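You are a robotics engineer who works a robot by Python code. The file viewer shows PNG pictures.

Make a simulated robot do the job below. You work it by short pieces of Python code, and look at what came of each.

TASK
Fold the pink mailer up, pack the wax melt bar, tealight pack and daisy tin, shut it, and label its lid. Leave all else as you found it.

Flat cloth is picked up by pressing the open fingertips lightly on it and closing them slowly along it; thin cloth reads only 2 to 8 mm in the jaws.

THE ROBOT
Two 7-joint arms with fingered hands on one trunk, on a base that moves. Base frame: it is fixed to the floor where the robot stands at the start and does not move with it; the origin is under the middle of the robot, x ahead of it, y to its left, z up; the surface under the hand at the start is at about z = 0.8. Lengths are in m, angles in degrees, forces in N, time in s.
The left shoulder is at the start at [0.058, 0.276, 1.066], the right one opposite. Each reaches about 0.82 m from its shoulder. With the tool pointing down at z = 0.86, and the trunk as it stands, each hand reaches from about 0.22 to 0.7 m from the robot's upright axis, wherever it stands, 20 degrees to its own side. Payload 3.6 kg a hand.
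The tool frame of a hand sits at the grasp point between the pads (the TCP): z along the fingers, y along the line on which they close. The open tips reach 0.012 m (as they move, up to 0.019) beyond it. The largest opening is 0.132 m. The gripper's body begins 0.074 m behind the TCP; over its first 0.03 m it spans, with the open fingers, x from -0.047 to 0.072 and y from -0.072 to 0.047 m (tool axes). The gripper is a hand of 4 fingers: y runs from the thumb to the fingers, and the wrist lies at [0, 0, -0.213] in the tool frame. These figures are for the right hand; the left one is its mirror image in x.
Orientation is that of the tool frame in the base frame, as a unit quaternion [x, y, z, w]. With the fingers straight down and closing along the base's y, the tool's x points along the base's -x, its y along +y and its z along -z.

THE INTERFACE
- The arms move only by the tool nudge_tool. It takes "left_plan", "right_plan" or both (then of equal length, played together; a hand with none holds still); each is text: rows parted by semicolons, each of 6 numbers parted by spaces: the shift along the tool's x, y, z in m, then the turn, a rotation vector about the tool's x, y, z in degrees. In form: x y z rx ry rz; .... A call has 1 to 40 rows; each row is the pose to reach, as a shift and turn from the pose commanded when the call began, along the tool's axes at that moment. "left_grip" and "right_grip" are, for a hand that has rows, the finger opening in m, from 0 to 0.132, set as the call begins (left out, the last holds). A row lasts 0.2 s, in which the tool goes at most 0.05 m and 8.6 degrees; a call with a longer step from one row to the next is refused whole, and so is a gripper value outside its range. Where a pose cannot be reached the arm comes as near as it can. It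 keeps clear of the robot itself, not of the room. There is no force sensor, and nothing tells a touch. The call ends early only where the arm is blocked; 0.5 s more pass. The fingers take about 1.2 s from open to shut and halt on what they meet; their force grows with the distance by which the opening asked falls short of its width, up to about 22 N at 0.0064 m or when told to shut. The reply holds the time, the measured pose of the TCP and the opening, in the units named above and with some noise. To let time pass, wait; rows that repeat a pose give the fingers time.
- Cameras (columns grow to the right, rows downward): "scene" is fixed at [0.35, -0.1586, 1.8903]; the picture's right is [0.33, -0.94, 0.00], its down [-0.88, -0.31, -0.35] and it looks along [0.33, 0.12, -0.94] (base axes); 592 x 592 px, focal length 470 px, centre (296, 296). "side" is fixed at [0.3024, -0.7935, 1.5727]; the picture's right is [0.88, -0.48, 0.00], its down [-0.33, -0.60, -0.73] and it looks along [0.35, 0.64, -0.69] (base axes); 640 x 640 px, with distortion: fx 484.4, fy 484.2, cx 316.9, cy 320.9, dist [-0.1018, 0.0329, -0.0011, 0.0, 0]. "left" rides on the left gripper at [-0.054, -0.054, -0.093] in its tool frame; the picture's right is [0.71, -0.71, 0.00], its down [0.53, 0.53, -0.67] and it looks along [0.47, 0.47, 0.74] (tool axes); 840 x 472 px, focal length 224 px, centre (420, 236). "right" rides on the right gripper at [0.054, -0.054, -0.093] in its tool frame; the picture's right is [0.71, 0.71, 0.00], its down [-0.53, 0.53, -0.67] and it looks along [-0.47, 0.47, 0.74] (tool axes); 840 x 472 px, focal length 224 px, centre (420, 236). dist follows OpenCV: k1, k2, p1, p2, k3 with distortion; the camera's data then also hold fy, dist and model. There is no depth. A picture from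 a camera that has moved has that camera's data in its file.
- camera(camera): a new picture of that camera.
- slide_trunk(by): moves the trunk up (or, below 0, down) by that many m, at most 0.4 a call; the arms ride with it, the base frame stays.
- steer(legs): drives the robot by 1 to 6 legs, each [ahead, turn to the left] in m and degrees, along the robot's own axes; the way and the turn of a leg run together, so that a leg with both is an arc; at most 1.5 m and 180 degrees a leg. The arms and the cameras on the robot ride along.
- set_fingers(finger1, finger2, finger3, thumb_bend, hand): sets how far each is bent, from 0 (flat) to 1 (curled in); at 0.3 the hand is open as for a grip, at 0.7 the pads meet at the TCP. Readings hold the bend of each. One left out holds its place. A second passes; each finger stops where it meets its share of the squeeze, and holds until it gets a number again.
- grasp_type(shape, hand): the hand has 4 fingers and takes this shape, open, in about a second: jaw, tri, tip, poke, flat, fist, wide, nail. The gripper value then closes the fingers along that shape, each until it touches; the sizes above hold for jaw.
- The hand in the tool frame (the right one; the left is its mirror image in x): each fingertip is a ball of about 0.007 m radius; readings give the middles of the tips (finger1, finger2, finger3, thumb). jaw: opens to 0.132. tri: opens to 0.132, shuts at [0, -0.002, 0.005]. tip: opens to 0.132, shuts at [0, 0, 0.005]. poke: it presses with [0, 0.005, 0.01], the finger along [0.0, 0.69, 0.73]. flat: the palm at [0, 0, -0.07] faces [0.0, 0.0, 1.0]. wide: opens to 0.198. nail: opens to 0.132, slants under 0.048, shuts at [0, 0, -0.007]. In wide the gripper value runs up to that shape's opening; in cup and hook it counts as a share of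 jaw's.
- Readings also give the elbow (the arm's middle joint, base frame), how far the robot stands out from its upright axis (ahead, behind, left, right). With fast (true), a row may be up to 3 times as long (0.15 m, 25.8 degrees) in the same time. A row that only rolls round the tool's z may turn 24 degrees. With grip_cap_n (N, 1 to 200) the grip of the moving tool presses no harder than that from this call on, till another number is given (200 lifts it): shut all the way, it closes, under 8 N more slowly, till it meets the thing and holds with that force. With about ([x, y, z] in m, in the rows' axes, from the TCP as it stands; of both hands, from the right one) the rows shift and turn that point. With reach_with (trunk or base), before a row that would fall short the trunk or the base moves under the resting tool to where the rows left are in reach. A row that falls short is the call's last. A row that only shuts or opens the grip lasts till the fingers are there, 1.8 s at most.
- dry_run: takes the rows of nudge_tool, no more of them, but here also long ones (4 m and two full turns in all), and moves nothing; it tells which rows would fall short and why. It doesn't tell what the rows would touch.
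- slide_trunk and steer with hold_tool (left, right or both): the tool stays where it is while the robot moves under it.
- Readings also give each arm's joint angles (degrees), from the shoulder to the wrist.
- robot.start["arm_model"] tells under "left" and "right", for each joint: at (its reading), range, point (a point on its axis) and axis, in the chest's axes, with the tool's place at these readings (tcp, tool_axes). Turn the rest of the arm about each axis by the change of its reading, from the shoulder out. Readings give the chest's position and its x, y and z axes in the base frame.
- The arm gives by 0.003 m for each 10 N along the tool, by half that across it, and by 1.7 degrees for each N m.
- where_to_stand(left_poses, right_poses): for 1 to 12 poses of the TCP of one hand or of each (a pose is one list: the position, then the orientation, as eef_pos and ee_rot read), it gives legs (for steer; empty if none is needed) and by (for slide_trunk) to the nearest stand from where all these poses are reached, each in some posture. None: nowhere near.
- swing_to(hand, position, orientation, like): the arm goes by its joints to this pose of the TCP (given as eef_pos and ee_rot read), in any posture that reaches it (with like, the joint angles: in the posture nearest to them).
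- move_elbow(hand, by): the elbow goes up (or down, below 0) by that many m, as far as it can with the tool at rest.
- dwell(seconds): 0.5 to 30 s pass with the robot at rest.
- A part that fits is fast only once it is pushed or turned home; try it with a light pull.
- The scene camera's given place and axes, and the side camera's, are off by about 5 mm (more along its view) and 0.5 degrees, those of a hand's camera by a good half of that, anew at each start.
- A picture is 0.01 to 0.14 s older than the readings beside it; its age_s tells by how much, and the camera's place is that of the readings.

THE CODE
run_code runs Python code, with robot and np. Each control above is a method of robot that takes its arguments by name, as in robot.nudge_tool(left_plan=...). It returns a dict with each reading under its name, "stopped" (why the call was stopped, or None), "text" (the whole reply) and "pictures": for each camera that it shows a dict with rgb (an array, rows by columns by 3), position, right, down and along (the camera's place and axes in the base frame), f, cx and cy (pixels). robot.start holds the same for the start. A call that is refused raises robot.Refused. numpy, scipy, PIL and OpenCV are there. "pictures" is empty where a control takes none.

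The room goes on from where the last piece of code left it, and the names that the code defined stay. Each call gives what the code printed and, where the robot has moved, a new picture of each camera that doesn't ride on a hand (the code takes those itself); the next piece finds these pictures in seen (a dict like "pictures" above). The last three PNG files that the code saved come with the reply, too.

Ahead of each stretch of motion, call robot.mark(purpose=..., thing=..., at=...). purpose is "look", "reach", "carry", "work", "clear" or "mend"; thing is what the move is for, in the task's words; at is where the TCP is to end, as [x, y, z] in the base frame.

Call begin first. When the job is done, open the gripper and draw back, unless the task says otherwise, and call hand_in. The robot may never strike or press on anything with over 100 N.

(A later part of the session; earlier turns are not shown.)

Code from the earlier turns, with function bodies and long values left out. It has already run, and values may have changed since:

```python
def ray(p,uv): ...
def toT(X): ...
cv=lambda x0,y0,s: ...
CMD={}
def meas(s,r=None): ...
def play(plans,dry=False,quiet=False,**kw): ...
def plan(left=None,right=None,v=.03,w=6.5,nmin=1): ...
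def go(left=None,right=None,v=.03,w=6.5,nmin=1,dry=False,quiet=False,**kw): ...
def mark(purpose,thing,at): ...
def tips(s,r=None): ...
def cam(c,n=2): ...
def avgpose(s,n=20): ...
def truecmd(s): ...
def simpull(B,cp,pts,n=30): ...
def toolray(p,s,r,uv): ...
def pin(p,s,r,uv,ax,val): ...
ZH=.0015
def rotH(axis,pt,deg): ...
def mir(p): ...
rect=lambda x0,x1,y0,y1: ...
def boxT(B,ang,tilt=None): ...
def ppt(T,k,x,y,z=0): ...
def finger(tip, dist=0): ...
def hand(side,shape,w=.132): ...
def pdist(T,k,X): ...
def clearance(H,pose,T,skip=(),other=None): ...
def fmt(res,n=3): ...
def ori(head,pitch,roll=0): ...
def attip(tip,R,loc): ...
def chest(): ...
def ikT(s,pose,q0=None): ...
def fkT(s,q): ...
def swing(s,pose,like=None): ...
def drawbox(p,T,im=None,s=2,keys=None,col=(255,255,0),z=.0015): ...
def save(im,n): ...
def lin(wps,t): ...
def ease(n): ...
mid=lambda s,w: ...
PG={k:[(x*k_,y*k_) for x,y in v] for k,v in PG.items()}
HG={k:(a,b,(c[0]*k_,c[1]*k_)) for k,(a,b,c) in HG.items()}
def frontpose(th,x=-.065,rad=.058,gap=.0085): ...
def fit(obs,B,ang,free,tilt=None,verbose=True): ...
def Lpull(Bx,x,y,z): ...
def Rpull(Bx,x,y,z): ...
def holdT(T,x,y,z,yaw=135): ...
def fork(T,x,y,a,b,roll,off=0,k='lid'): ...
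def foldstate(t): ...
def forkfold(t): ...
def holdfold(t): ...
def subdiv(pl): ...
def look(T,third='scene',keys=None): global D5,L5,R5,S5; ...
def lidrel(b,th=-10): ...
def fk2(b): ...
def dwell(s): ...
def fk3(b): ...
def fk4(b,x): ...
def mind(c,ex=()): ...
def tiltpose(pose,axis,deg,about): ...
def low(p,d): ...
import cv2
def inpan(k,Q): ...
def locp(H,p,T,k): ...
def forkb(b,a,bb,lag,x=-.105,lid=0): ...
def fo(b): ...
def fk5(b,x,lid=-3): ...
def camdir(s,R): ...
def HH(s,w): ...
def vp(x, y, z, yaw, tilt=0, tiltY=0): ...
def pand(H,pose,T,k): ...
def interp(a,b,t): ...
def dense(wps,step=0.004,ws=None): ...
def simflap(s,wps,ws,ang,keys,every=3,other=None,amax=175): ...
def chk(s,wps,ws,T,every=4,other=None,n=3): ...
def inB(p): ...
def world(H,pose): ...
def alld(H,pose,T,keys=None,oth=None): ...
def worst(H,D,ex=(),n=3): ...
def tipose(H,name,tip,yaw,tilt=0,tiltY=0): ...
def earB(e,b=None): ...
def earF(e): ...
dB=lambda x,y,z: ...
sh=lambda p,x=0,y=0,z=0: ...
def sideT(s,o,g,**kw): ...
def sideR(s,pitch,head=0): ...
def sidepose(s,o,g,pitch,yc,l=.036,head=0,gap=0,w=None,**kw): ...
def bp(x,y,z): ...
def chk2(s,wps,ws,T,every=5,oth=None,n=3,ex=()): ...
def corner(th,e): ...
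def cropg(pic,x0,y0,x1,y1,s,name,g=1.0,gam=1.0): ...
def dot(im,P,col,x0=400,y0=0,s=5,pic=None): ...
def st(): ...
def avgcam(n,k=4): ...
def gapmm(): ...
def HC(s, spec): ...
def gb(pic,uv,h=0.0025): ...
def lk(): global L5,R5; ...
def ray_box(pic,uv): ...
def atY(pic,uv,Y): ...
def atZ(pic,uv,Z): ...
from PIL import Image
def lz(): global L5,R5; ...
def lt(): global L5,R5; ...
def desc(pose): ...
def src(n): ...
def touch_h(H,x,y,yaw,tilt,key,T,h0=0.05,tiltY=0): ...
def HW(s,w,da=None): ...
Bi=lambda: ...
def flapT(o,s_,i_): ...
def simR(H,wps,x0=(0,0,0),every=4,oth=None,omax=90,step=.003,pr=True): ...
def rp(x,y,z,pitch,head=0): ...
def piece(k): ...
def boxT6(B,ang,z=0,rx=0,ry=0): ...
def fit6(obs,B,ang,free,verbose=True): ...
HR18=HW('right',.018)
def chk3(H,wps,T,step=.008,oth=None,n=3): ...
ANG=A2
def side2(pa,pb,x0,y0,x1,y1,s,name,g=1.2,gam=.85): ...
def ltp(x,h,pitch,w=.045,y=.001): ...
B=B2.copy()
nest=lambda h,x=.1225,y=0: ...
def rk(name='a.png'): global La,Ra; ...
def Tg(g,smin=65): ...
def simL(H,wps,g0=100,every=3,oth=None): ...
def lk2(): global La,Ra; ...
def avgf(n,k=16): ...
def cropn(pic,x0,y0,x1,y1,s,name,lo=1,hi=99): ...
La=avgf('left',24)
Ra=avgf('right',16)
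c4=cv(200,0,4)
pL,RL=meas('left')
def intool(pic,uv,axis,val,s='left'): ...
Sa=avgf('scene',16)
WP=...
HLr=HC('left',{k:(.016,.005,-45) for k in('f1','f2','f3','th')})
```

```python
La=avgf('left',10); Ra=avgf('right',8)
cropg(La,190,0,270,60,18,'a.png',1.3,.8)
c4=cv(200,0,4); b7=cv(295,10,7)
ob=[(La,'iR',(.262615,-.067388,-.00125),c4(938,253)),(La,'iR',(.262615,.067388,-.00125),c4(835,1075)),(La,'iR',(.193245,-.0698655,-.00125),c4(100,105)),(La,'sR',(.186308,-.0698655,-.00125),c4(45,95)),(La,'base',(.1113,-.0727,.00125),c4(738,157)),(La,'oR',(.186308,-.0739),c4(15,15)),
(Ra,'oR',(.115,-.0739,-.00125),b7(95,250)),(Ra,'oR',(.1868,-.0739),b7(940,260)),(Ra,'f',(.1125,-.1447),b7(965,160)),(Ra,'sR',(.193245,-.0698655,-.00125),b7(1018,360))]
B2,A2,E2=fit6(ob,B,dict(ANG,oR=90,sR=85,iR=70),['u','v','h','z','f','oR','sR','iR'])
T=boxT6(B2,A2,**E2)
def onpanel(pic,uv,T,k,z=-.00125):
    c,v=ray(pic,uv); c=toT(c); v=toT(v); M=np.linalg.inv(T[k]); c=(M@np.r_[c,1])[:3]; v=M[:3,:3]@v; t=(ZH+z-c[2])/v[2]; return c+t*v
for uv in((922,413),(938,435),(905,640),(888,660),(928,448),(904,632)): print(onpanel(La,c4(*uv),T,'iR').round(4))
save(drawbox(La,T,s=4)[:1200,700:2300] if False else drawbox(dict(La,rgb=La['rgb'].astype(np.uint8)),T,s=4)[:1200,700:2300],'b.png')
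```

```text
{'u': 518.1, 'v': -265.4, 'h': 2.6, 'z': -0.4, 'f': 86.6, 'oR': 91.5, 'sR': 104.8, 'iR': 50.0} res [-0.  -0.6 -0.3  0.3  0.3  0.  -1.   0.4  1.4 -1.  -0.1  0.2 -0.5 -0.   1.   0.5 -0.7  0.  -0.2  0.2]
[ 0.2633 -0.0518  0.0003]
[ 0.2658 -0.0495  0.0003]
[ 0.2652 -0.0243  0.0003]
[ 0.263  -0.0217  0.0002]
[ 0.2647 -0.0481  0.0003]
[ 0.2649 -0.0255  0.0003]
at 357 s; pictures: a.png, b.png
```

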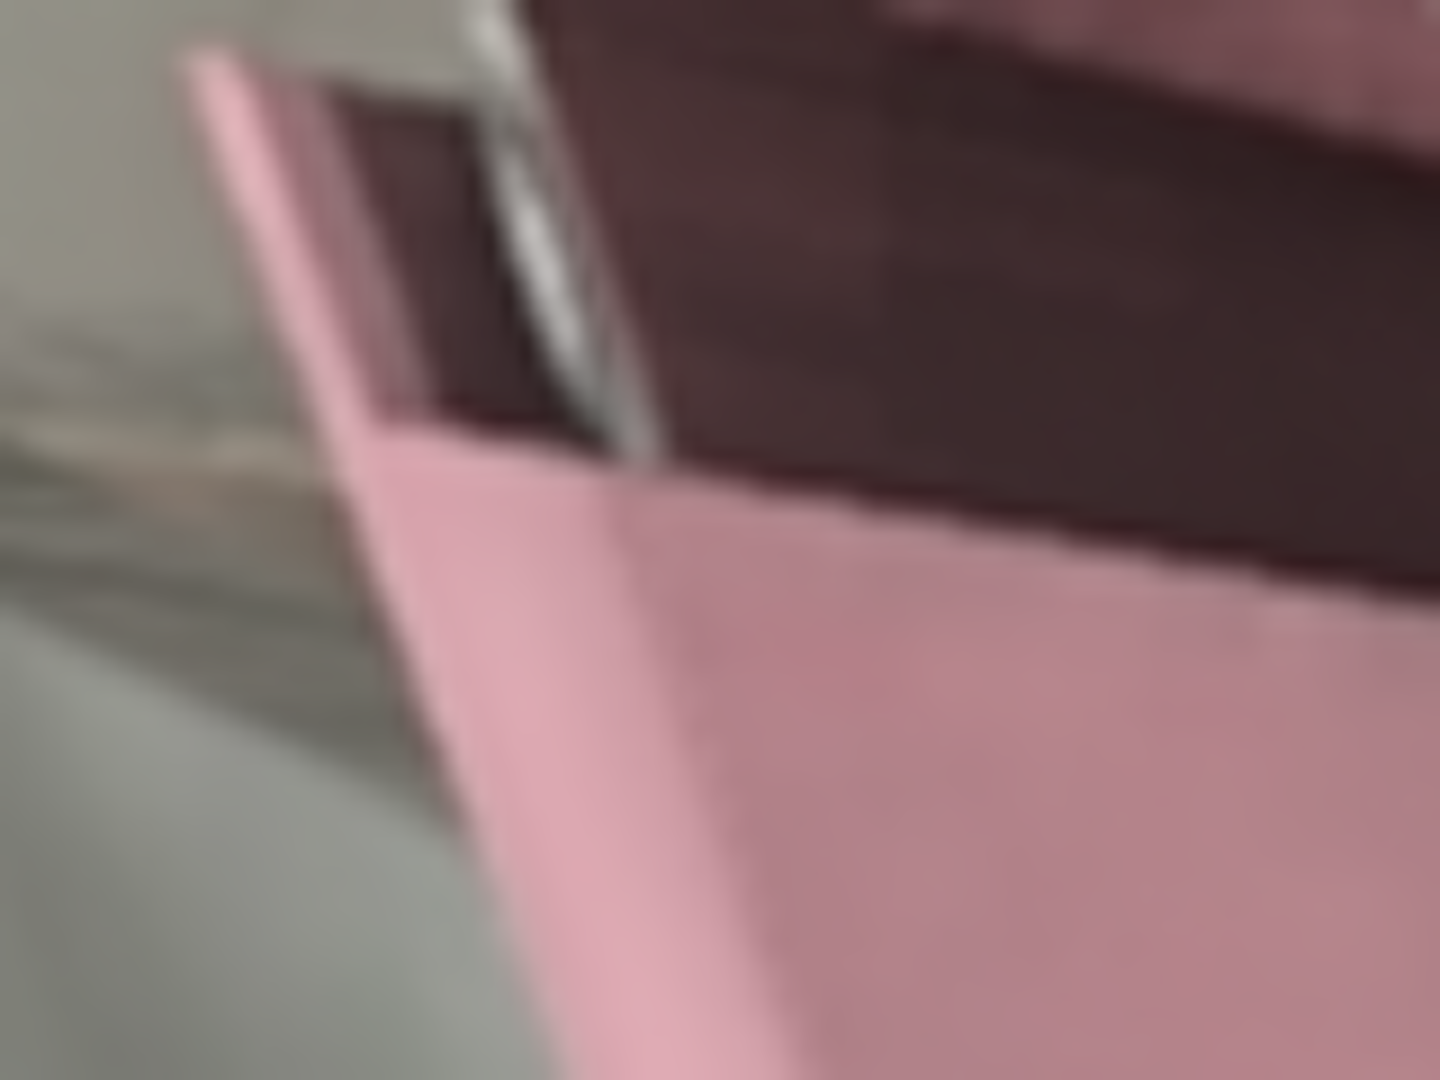

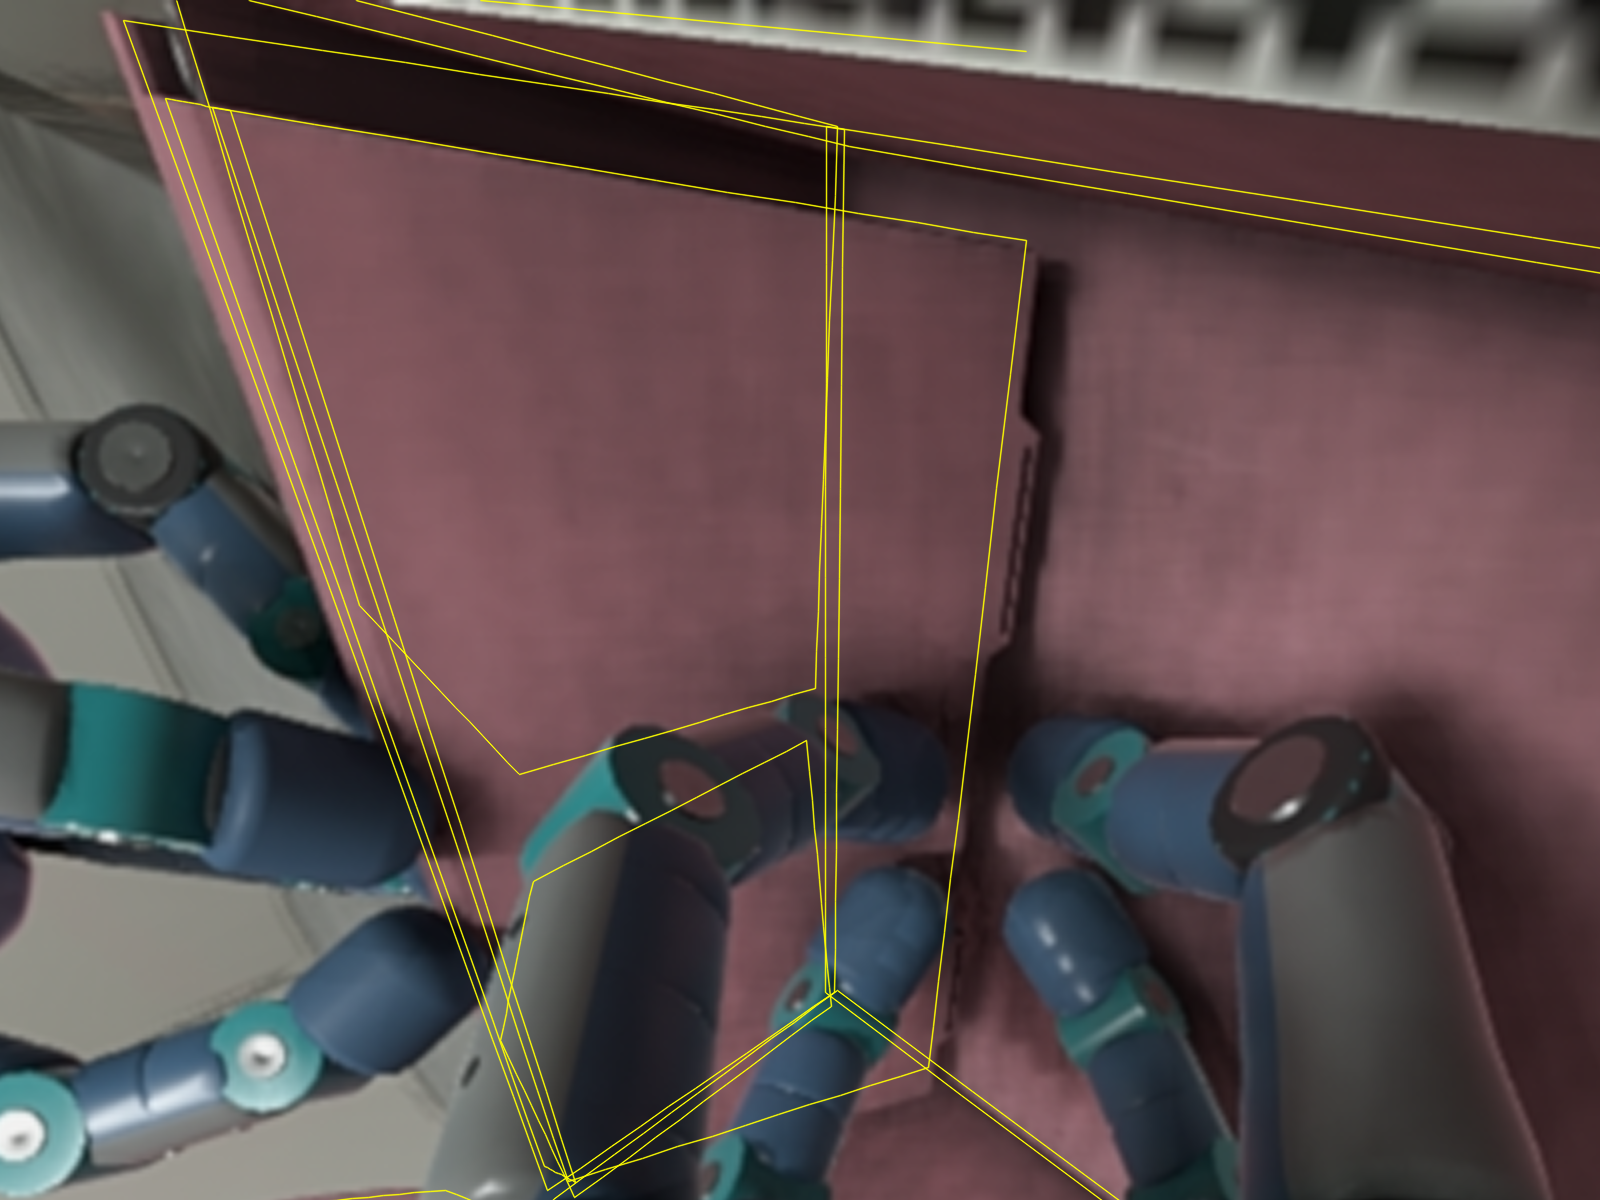

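```python
st()
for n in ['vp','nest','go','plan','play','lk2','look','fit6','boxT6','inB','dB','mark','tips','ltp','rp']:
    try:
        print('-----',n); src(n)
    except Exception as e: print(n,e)
print(B,ANG,WP)
```

```text
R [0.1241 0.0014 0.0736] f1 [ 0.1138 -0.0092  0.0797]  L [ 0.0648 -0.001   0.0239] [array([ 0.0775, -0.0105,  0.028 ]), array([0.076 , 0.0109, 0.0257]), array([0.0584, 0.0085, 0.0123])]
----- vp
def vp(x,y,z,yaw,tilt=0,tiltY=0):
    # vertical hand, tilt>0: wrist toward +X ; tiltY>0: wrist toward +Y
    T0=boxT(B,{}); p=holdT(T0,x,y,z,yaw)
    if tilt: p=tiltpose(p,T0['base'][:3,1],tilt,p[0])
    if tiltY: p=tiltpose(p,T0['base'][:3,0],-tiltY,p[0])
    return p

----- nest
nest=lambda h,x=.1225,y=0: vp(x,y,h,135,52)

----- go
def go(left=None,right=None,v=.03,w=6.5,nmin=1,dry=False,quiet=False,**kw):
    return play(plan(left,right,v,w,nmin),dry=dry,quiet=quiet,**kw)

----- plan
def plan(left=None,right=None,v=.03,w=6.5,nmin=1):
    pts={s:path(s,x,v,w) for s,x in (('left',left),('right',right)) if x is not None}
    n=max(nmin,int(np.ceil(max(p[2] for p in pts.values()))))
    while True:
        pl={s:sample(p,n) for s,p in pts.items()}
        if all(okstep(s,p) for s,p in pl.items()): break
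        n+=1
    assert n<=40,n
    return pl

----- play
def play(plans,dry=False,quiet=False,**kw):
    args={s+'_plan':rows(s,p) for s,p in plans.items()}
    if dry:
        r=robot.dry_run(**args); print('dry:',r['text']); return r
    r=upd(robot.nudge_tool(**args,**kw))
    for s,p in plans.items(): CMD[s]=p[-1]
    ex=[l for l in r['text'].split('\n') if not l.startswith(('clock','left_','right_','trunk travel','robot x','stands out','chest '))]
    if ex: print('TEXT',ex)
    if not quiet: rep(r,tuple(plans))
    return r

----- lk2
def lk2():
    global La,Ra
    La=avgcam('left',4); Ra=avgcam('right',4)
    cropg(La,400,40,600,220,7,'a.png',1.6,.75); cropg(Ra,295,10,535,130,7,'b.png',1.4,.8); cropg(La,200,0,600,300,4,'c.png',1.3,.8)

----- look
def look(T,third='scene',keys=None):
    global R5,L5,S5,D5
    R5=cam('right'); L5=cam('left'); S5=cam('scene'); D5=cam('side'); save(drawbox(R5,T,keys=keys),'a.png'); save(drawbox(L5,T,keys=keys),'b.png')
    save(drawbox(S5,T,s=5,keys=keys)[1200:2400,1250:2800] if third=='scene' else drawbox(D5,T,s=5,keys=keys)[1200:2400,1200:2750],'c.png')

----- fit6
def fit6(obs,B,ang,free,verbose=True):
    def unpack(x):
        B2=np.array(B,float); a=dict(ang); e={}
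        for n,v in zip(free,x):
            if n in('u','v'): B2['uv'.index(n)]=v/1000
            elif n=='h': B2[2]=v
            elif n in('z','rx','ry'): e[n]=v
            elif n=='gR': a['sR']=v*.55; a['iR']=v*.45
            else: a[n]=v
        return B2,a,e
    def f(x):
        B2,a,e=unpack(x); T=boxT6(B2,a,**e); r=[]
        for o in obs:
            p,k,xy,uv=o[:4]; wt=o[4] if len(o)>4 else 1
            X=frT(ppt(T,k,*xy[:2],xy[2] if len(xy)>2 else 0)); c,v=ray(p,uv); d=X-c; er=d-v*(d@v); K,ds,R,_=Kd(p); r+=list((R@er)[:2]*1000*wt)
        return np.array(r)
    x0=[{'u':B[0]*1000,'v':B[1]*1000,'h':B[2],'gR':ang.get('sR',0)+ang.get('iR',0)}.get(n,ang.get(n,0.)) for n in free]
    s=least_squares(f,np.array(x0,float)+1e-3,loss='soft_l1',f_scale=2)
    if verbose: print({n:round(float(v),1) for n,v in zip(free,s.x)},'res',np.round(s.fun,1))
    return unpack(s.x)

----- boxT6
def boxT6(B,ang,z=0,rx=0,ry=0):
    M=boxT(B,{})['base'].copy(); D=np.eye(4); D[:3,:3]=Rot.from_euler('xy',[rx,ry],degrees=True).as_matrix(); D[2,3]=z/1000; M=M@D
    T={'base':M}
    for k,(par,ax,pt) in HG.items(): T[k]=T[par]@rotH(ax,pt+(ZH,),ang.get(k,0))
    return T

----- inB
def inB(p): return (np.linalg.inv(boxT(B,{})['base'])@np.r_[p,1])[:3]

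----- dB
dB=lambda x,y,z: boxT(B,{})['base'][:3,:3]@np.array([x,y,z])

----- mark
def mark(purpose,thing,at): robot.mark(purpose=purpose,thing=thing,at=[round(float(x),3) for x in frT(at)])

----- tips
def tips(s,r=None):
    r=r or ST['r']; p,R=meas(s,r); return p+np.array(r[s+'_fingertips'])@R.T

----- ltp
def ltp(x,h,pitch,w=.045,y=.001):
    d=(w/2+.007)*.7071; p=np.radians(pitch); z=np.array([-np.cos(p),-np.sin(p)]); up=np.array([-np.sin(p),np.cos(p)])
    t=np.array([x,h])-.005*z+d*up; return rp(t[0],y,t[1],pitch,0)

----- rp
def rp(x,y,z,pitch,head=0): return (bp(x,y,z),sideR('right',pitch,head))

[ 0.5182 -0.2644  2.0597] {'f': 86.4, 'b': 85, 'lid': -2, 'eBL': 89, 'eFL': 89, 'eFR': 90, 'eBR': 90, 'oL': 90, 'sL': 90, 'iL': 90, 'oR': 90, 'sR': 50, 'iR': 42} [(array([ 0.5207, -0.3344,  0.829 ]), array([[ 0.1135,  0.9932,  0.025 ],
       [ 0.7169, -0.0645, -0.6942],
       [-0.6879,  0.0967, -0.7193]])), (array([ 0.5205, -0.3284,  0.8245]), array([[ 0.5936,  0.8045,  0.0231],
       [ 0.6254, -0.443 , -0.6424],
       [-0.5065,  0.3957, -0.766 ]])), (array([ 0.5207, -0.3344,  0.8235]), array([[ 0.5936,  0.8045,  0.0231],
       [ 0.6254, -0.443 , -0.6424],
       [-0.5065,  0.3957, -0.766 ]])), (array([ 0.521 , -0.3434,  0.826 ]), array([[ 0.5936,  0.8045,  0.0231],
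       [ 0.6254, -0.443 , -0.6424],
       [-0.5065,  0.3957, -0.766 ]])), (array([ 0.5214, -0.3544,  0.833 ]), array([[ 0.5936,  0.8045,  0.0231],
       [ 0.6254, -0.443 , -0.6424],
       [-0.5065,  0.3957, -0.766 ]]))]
at 357 s; pictures: none, as the robot has not moved
```

```python
La=avgcam('left',4); Ra=avgcam('right',4); Sa=avgcam('scene',2)
cropg(La,0,0,840,472,2,'a.png',1.3,.8); cropg(Ra,0,0,840,472,2,'b.png',1.3,.8); cropg(Sa,220,220,592,520,4,'c.png',1.2,.9)
print(tips('right'))
print([inB(t) for t in tips('right')]); print([inB(t) for t in tips('left')])
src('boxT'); print(HG,ZH)
```

```text
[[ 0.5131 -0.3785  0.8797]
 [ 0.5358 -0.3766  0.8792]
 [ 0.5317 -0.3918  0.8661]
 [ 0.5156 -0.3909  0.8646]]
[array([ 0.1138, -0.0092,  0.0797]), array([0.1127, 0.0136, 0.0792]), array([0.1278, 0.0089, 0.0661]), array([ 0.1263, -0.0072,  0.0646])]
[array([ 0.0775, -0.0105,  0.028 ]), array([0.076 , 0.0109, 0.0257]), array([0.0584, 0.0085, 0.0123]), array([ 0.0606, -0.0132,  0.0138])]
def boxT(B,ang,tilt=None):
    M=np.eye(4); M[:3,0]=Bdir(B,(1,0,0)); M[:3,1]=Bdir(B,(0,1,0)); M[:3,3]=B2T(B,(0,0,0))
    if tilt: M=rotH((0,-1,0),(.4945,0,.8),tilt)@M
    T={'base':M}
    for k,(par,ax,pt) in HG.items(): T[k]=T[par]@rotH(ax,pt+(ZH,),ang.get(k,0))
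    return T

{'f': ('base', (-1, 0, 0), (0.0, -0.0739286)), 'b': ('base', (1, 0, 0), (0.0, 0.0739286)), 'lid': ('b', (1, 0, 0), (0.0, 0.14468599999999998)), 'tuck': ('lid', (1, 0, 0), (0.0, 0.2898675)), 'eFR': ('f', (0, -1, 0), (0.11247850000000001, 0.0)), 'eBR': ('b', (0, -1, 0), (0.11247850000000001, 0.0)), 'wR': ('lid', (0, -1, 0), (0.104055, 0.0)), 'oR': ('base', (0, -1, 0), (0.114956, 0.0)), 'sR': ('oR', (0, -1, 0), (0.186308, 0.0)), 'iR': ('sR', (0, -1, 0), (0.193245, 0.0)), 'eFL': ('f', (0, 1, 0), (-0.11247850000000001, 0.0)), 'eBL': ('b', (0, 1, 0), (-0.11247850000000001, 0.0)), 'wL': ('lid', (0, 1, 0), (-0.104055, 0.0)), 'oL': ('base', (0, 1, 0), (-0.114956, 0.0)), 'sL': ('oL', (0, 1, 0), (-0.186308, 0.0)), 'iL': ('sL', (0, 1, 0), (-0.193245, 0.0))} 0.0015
at 357 s; pictures: a.png, b.png, c.png
```

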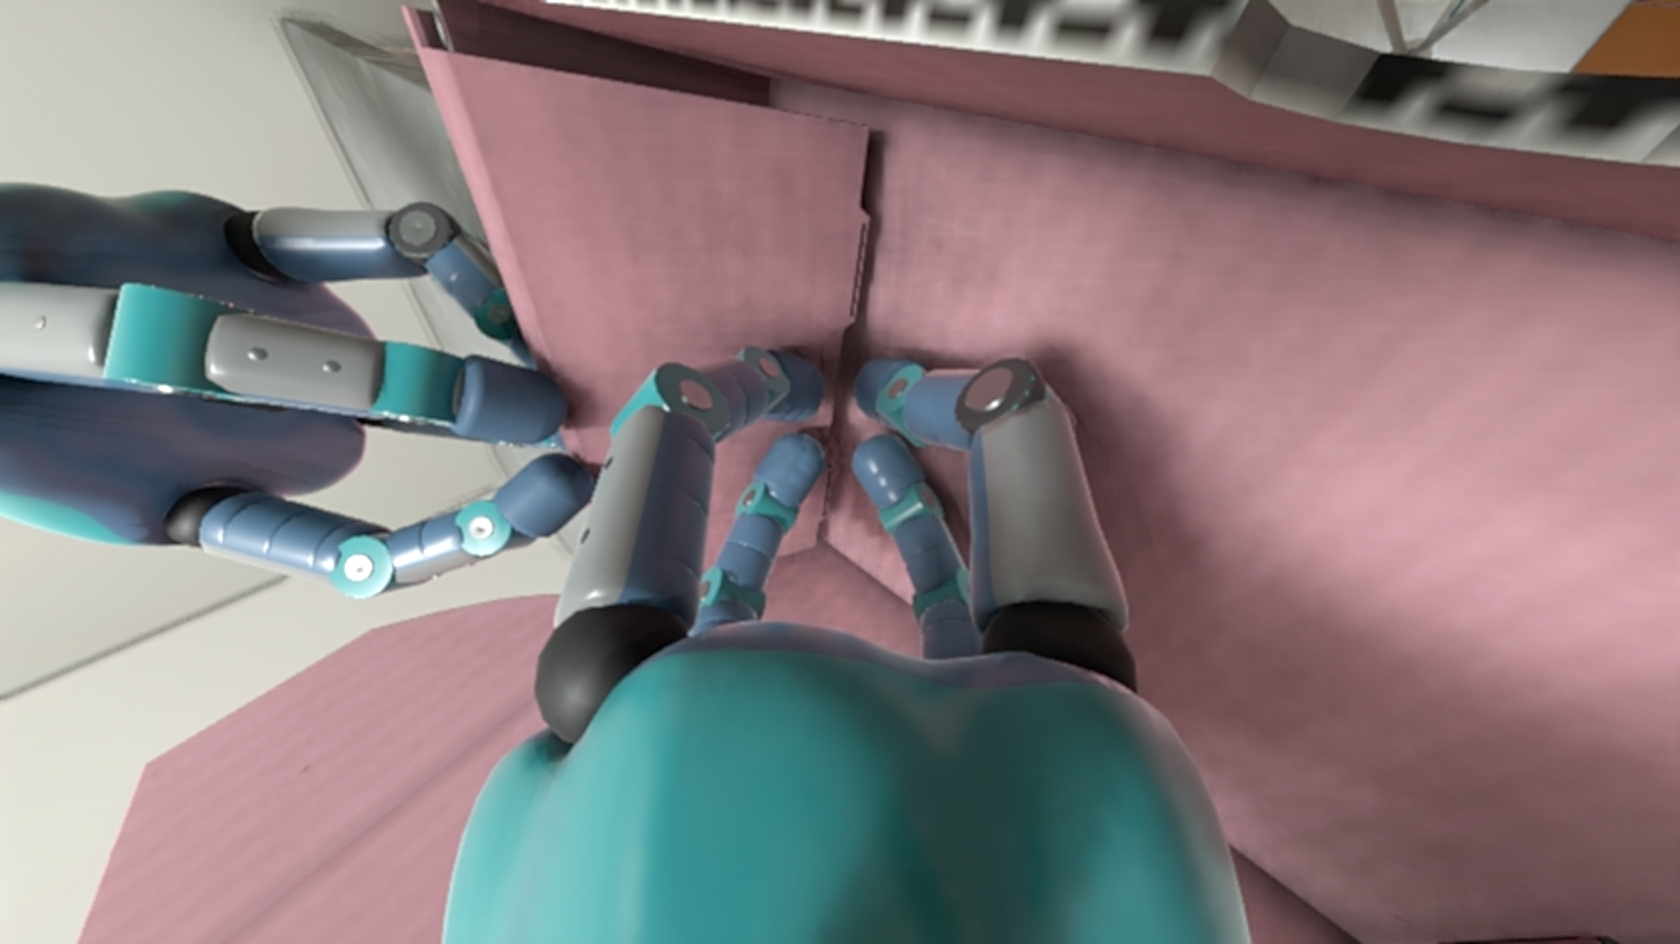

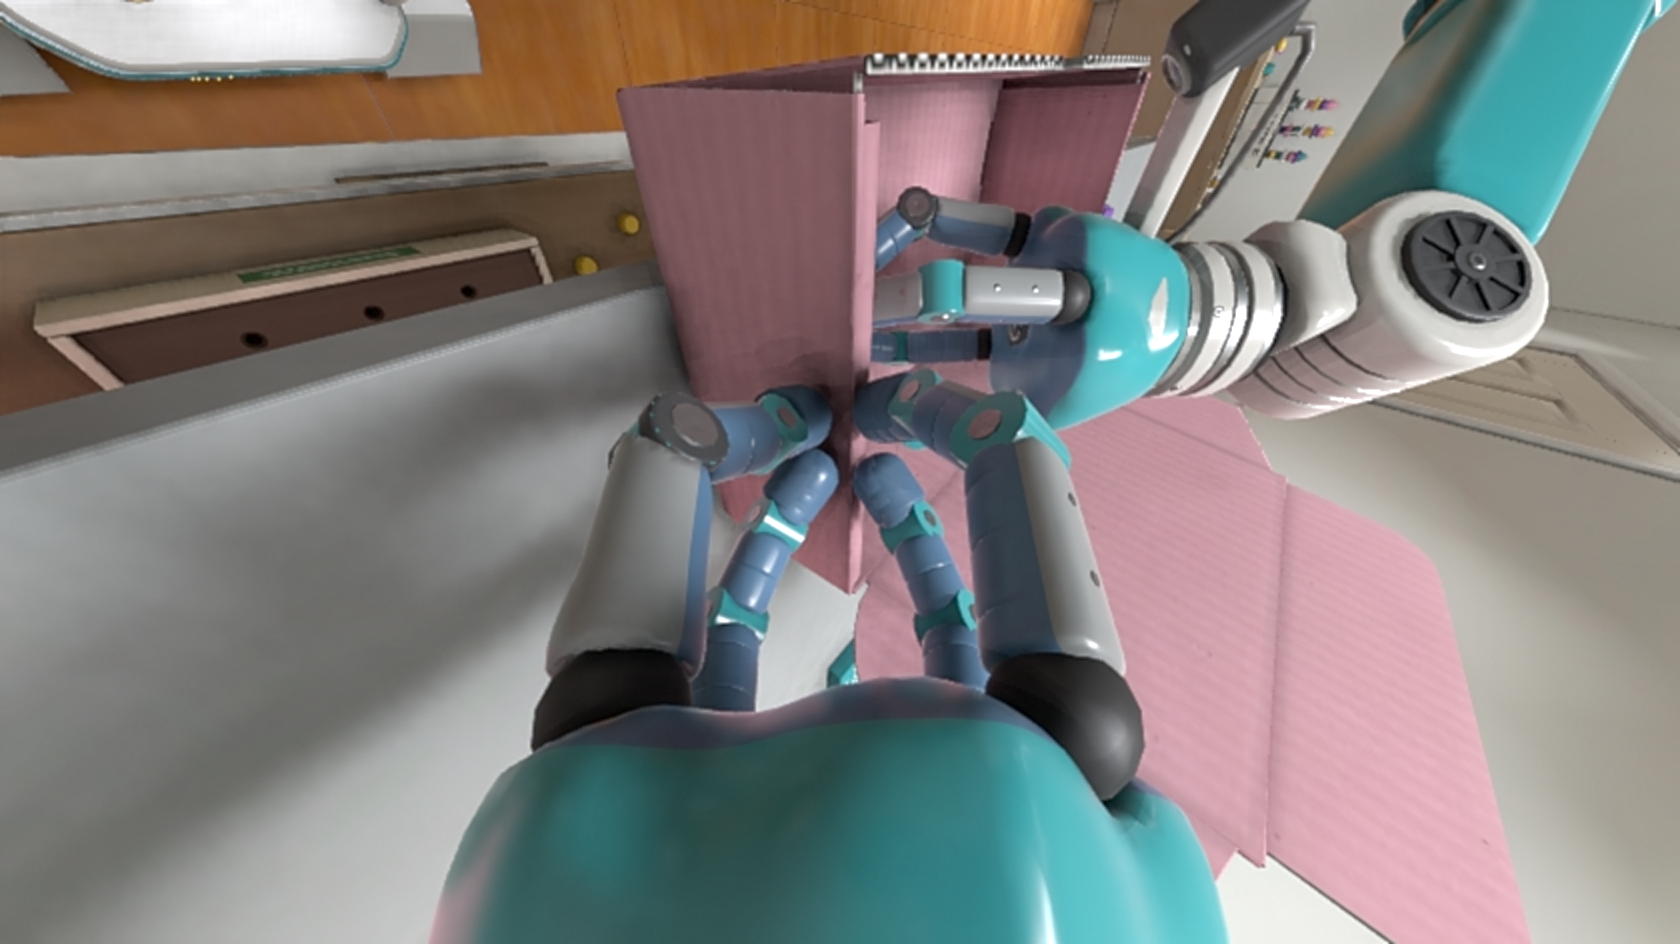

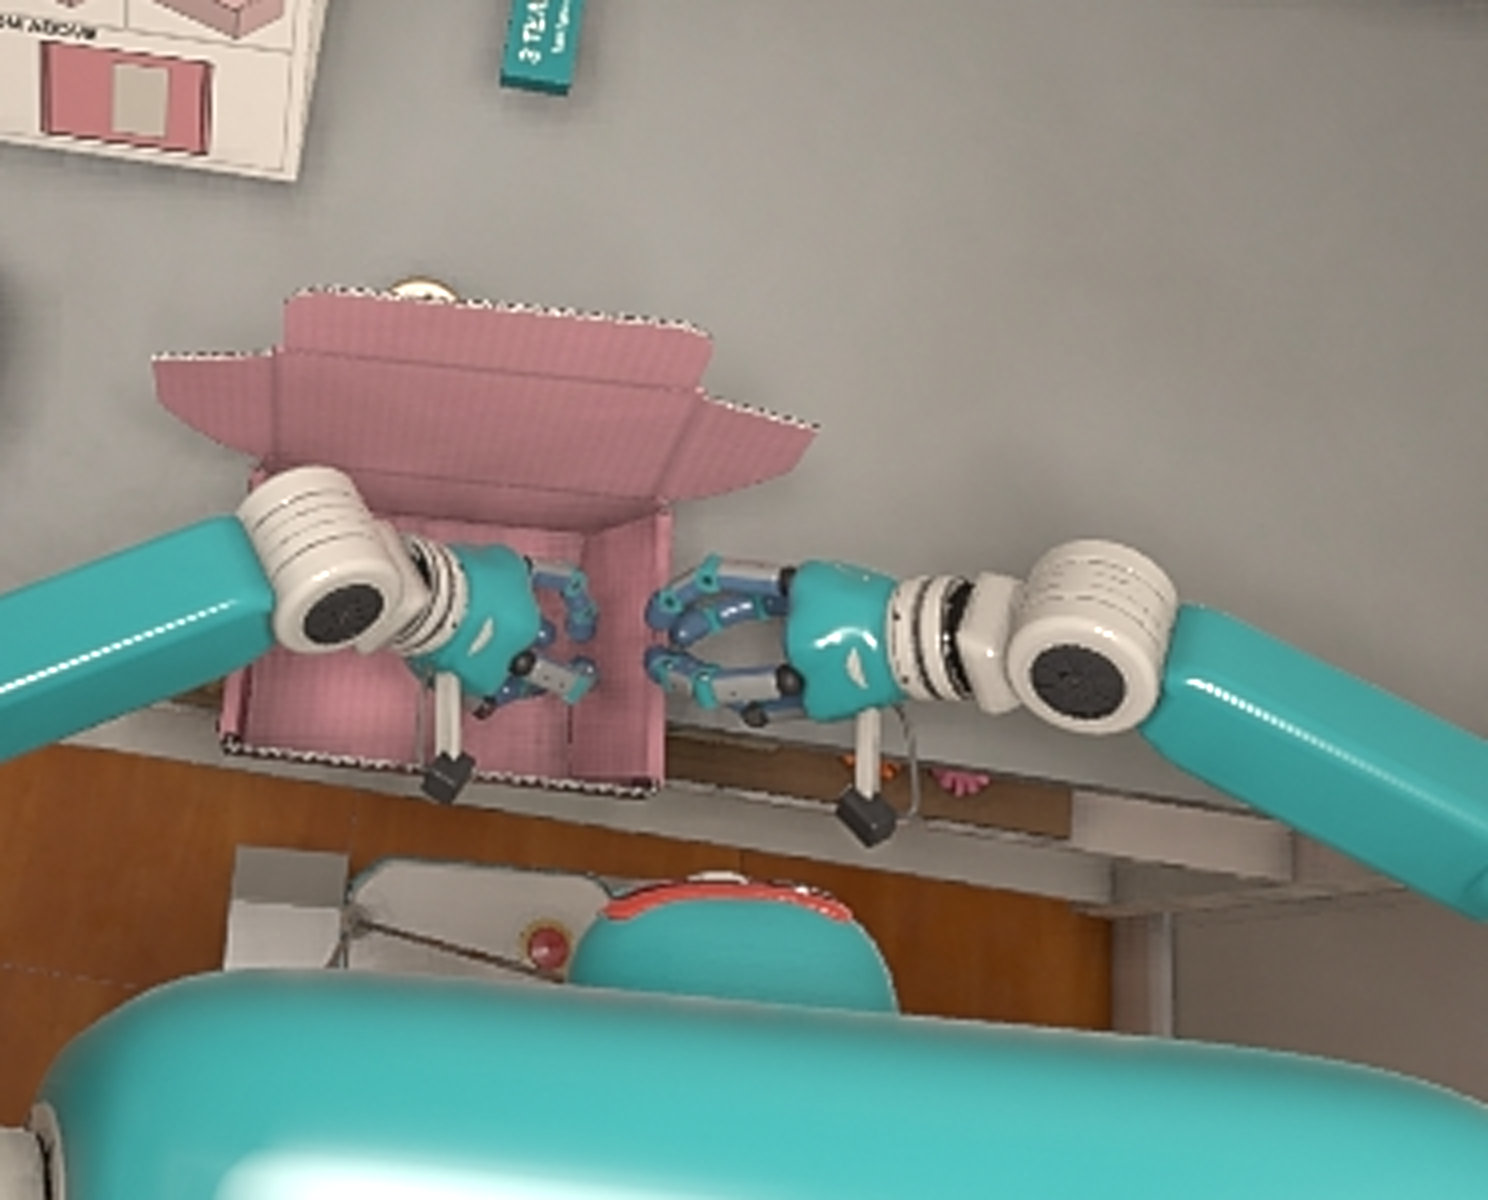

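```python
mark('work','pink mailer: right inner wall',bp(.083,0,.030))
Lw=[vp(.069,0,.0235,52,-40),vp(.076,0,.0255,52,-40),vp(.084,0,.031,52,-40)]
Rw=[vp(.1237,0,.0695,135,58)]*3
plL=[];plR=[]
a=plan(left=[Lw[0]],right=[Rw[0]],v=.006,w=2,nmin=4)
CM=dict(CMD); CMD['left']=Lw[0]; CMD['right']=Rw[0]
b=plan(left=Lw[1:],v=.003,w=2,nmin=6)
CMD.update(CM)
pl={'left':a['left']+b['left'],'right':a['right']+[Rw[0]]*len(b['left'])}
print(len(pl['left']))
r=play(pl); st(); lk2()
```

```text
10
TEXT ["left joints allow a turn about the tool's z of: [360.0, -190.0]", "right joints allow a turn about the tool's z of: [200.0, -160.0]"]
left p [ 0.5205 -0.3452  0.8287] err mm [-0.7  3.1 -2.3] rot err [0.4 0.  0.2] w 0.0187 q [26.3, 27.3, -60.7, 100.1, 56.7, -53.3, 17.8] elbow [0.359 0.032 1.03 ]
right p [ 0.526  -0.3902  0.8716] err mm [ 3.4 -2.2  2.1] rot err [-0.1 -0.  -0.2] w 0.0186 q [22.4, 40.9, -59.8, 105.4, 83.5, -33.7, -9.1] elbow [ 0.392 -0.819  1.054]
R [0.126  0.0033 0.0716] f1 [ 0.1151 -0.0093  0.0788]  L [ 0.0808 -0.0006  0.0287] [array([ 0.0891, -0.0081,  0.0314]), array([0.0899, 0.01  , 0.0305]), array([0.0743, 0.0088, 0.0171])]
at 359 s; pictures: scene, side, a.png, b.png, c.png
```

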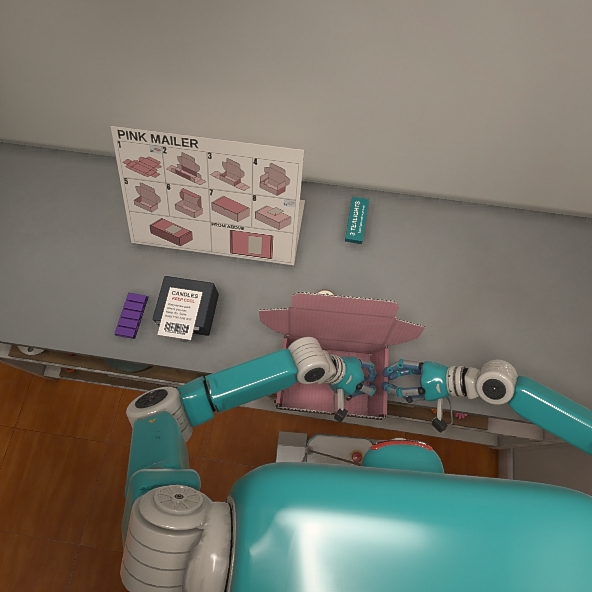

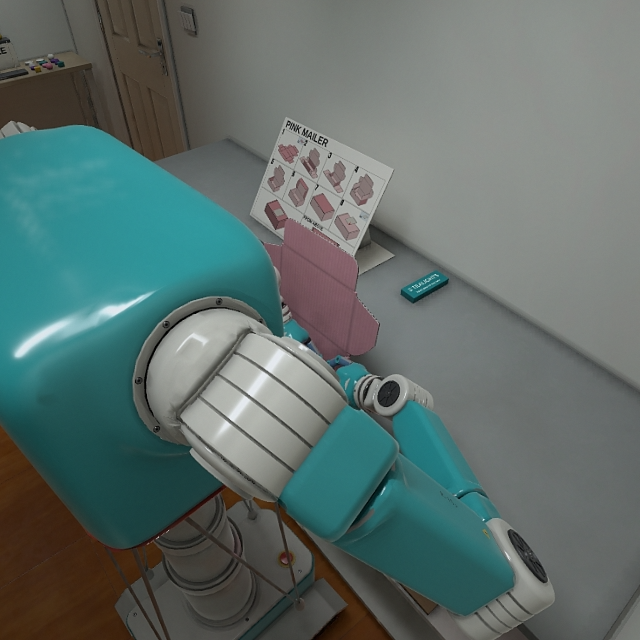

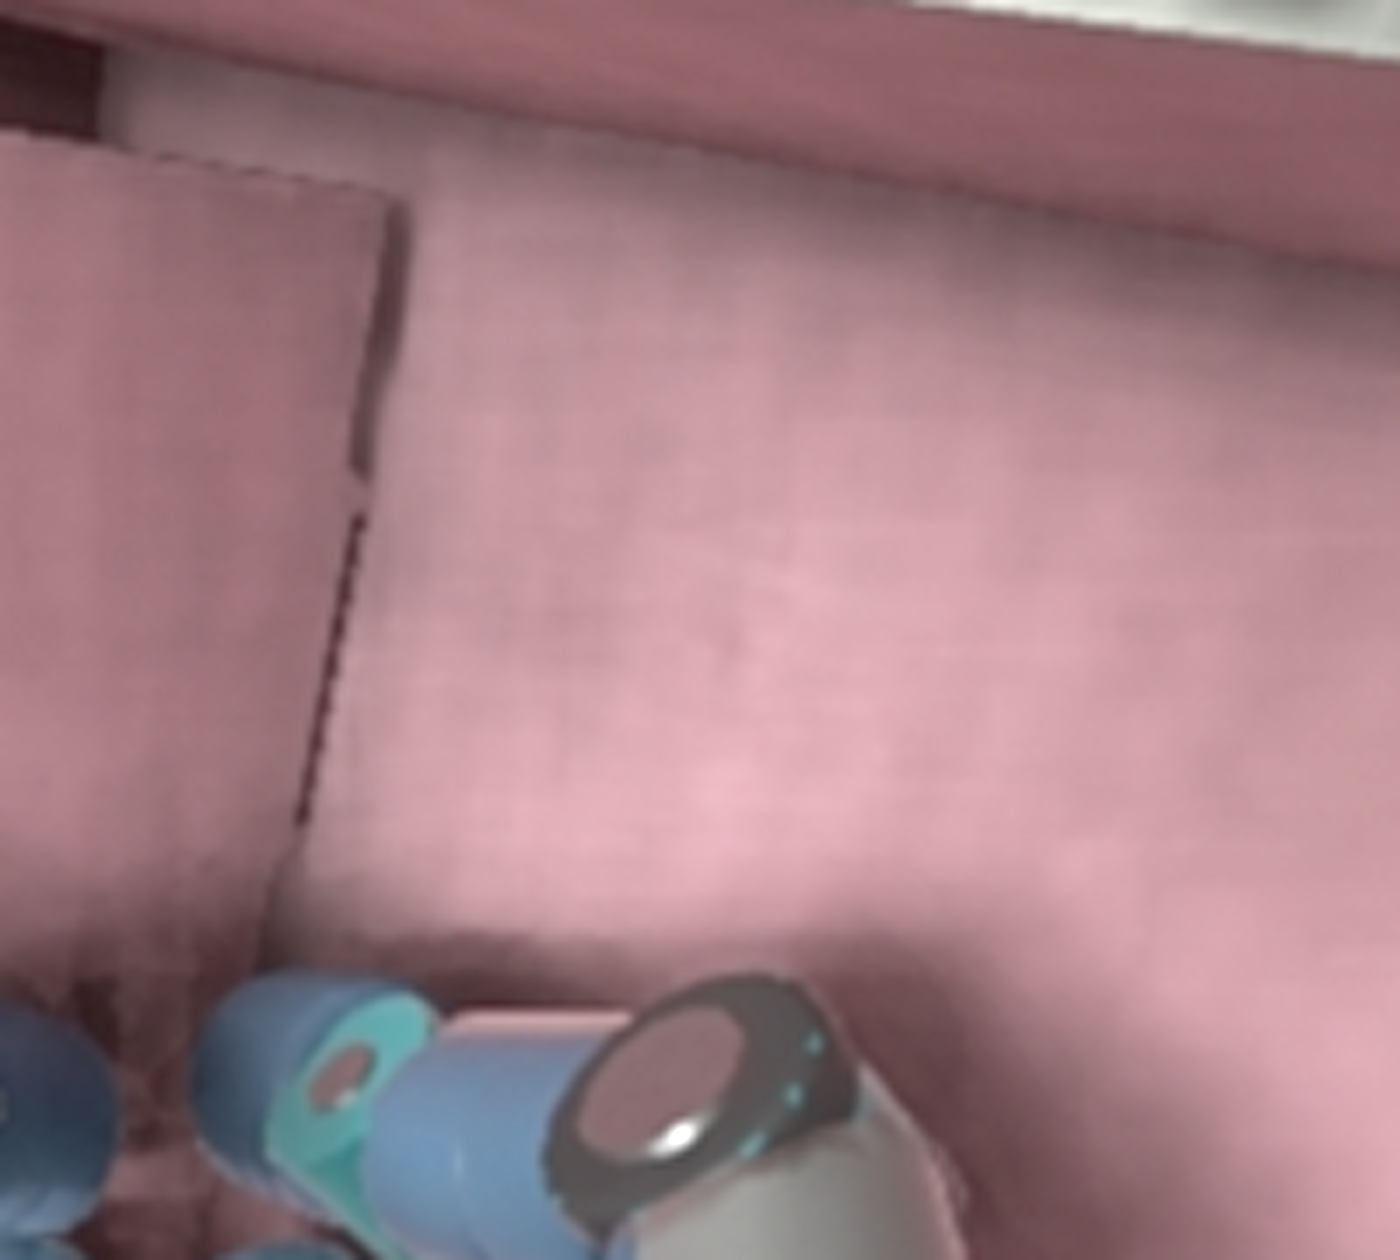

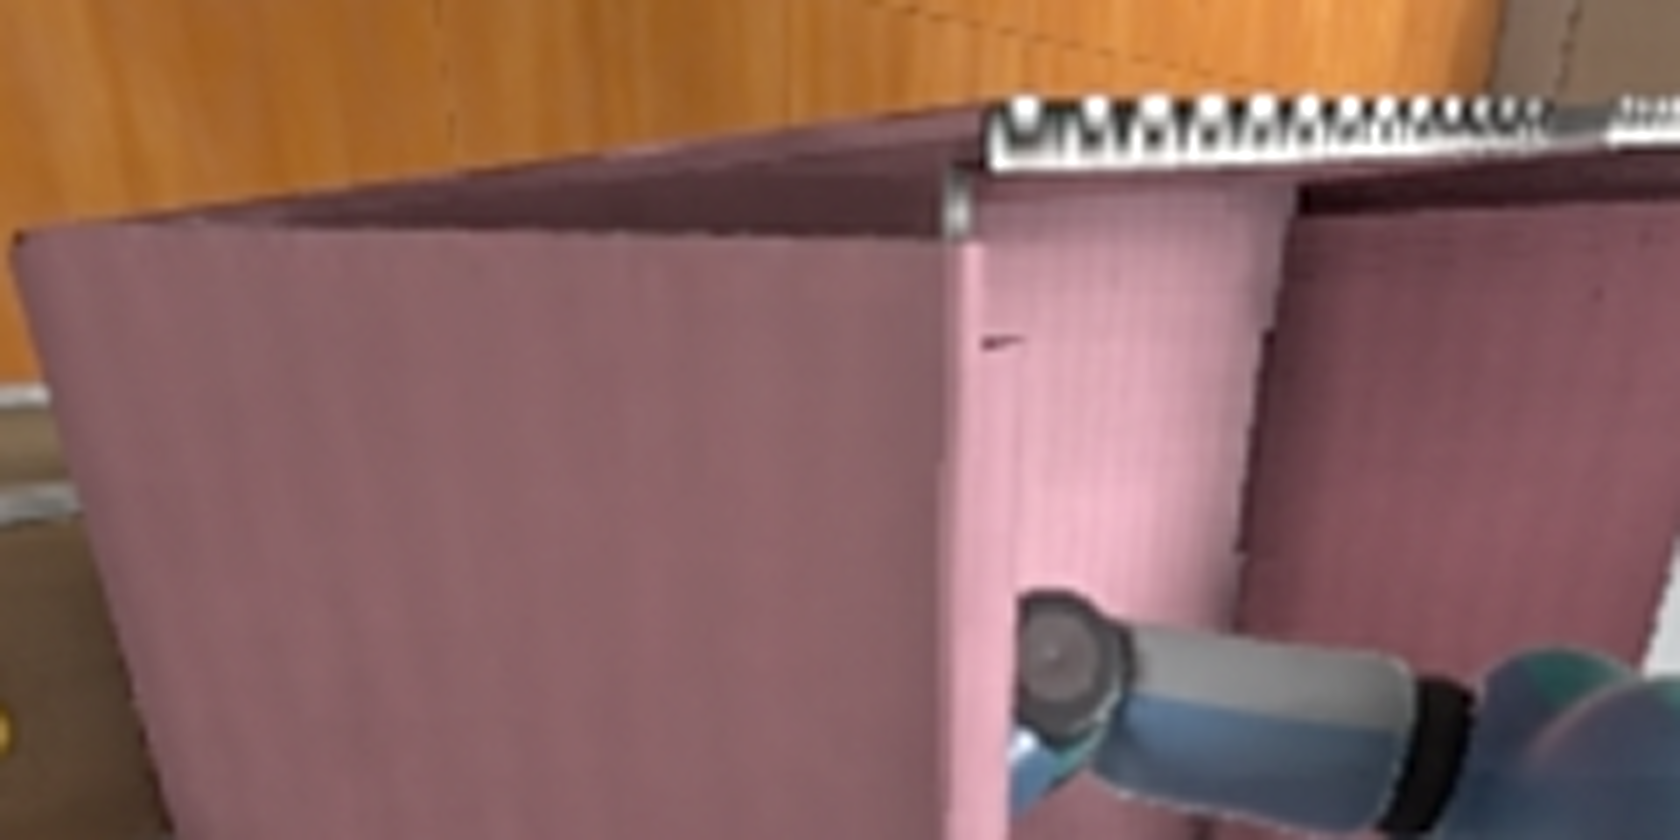

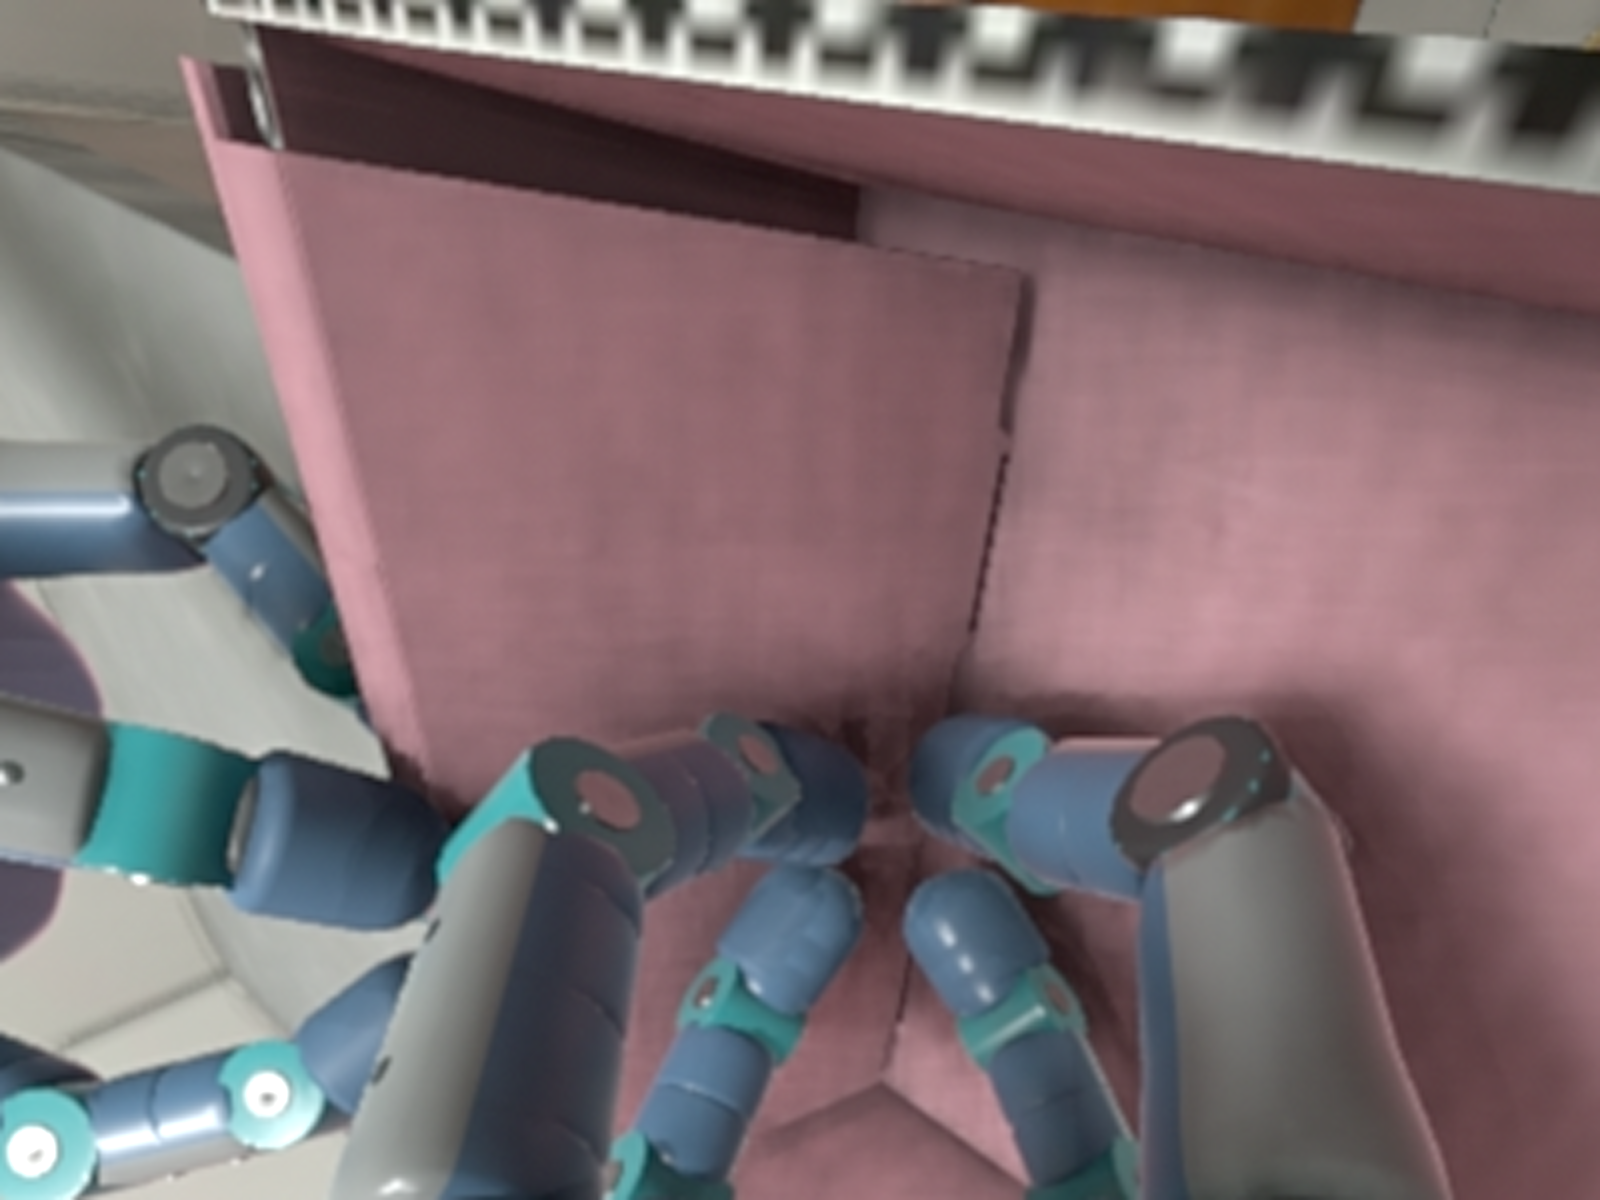

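```python
print(PG['oR'],PG['sR'],PG['iR'],PG['eFR'],PG['base'],sep='\n')
cropg(La,230,0,310,60,16,'a.png',1.4,.8); cropg(La,400,30,480,110,14,'b.png',1.6,.7); cropg(Ra,410,10,470,70,18,'c.png',1.3,.8)
```

```text
[(0.114956, -0.0739286), (0.186308, -0.0739286), (0.186308, 0.0739286), (0.114956, 0.0739286)]
[(0.186308, -0.0698655), (0.193245, -0.0698655), (0.193245, 0.0698655), (0.186308, 0.0698655)]
[(0.193245, -0.0698655), (0.262615, -0.067388), (0.262615, 0.067388), (0.193245, 0.0698655)]
[(0.11247850000000001, -0.14171299999999998), (0.15856, -0.14072199999999999), (0.182344, -0.127839), (0.182344, -0.077298), (0.11247850000000001, -0.077298)]
[(-0.114956, -0.0739286), (0.114956, -0.0739286), (0.114956, 0.0739286), (-0.114956, 0.0739286)]
at 359 s; pictures: a.png, b.png, c.png
```

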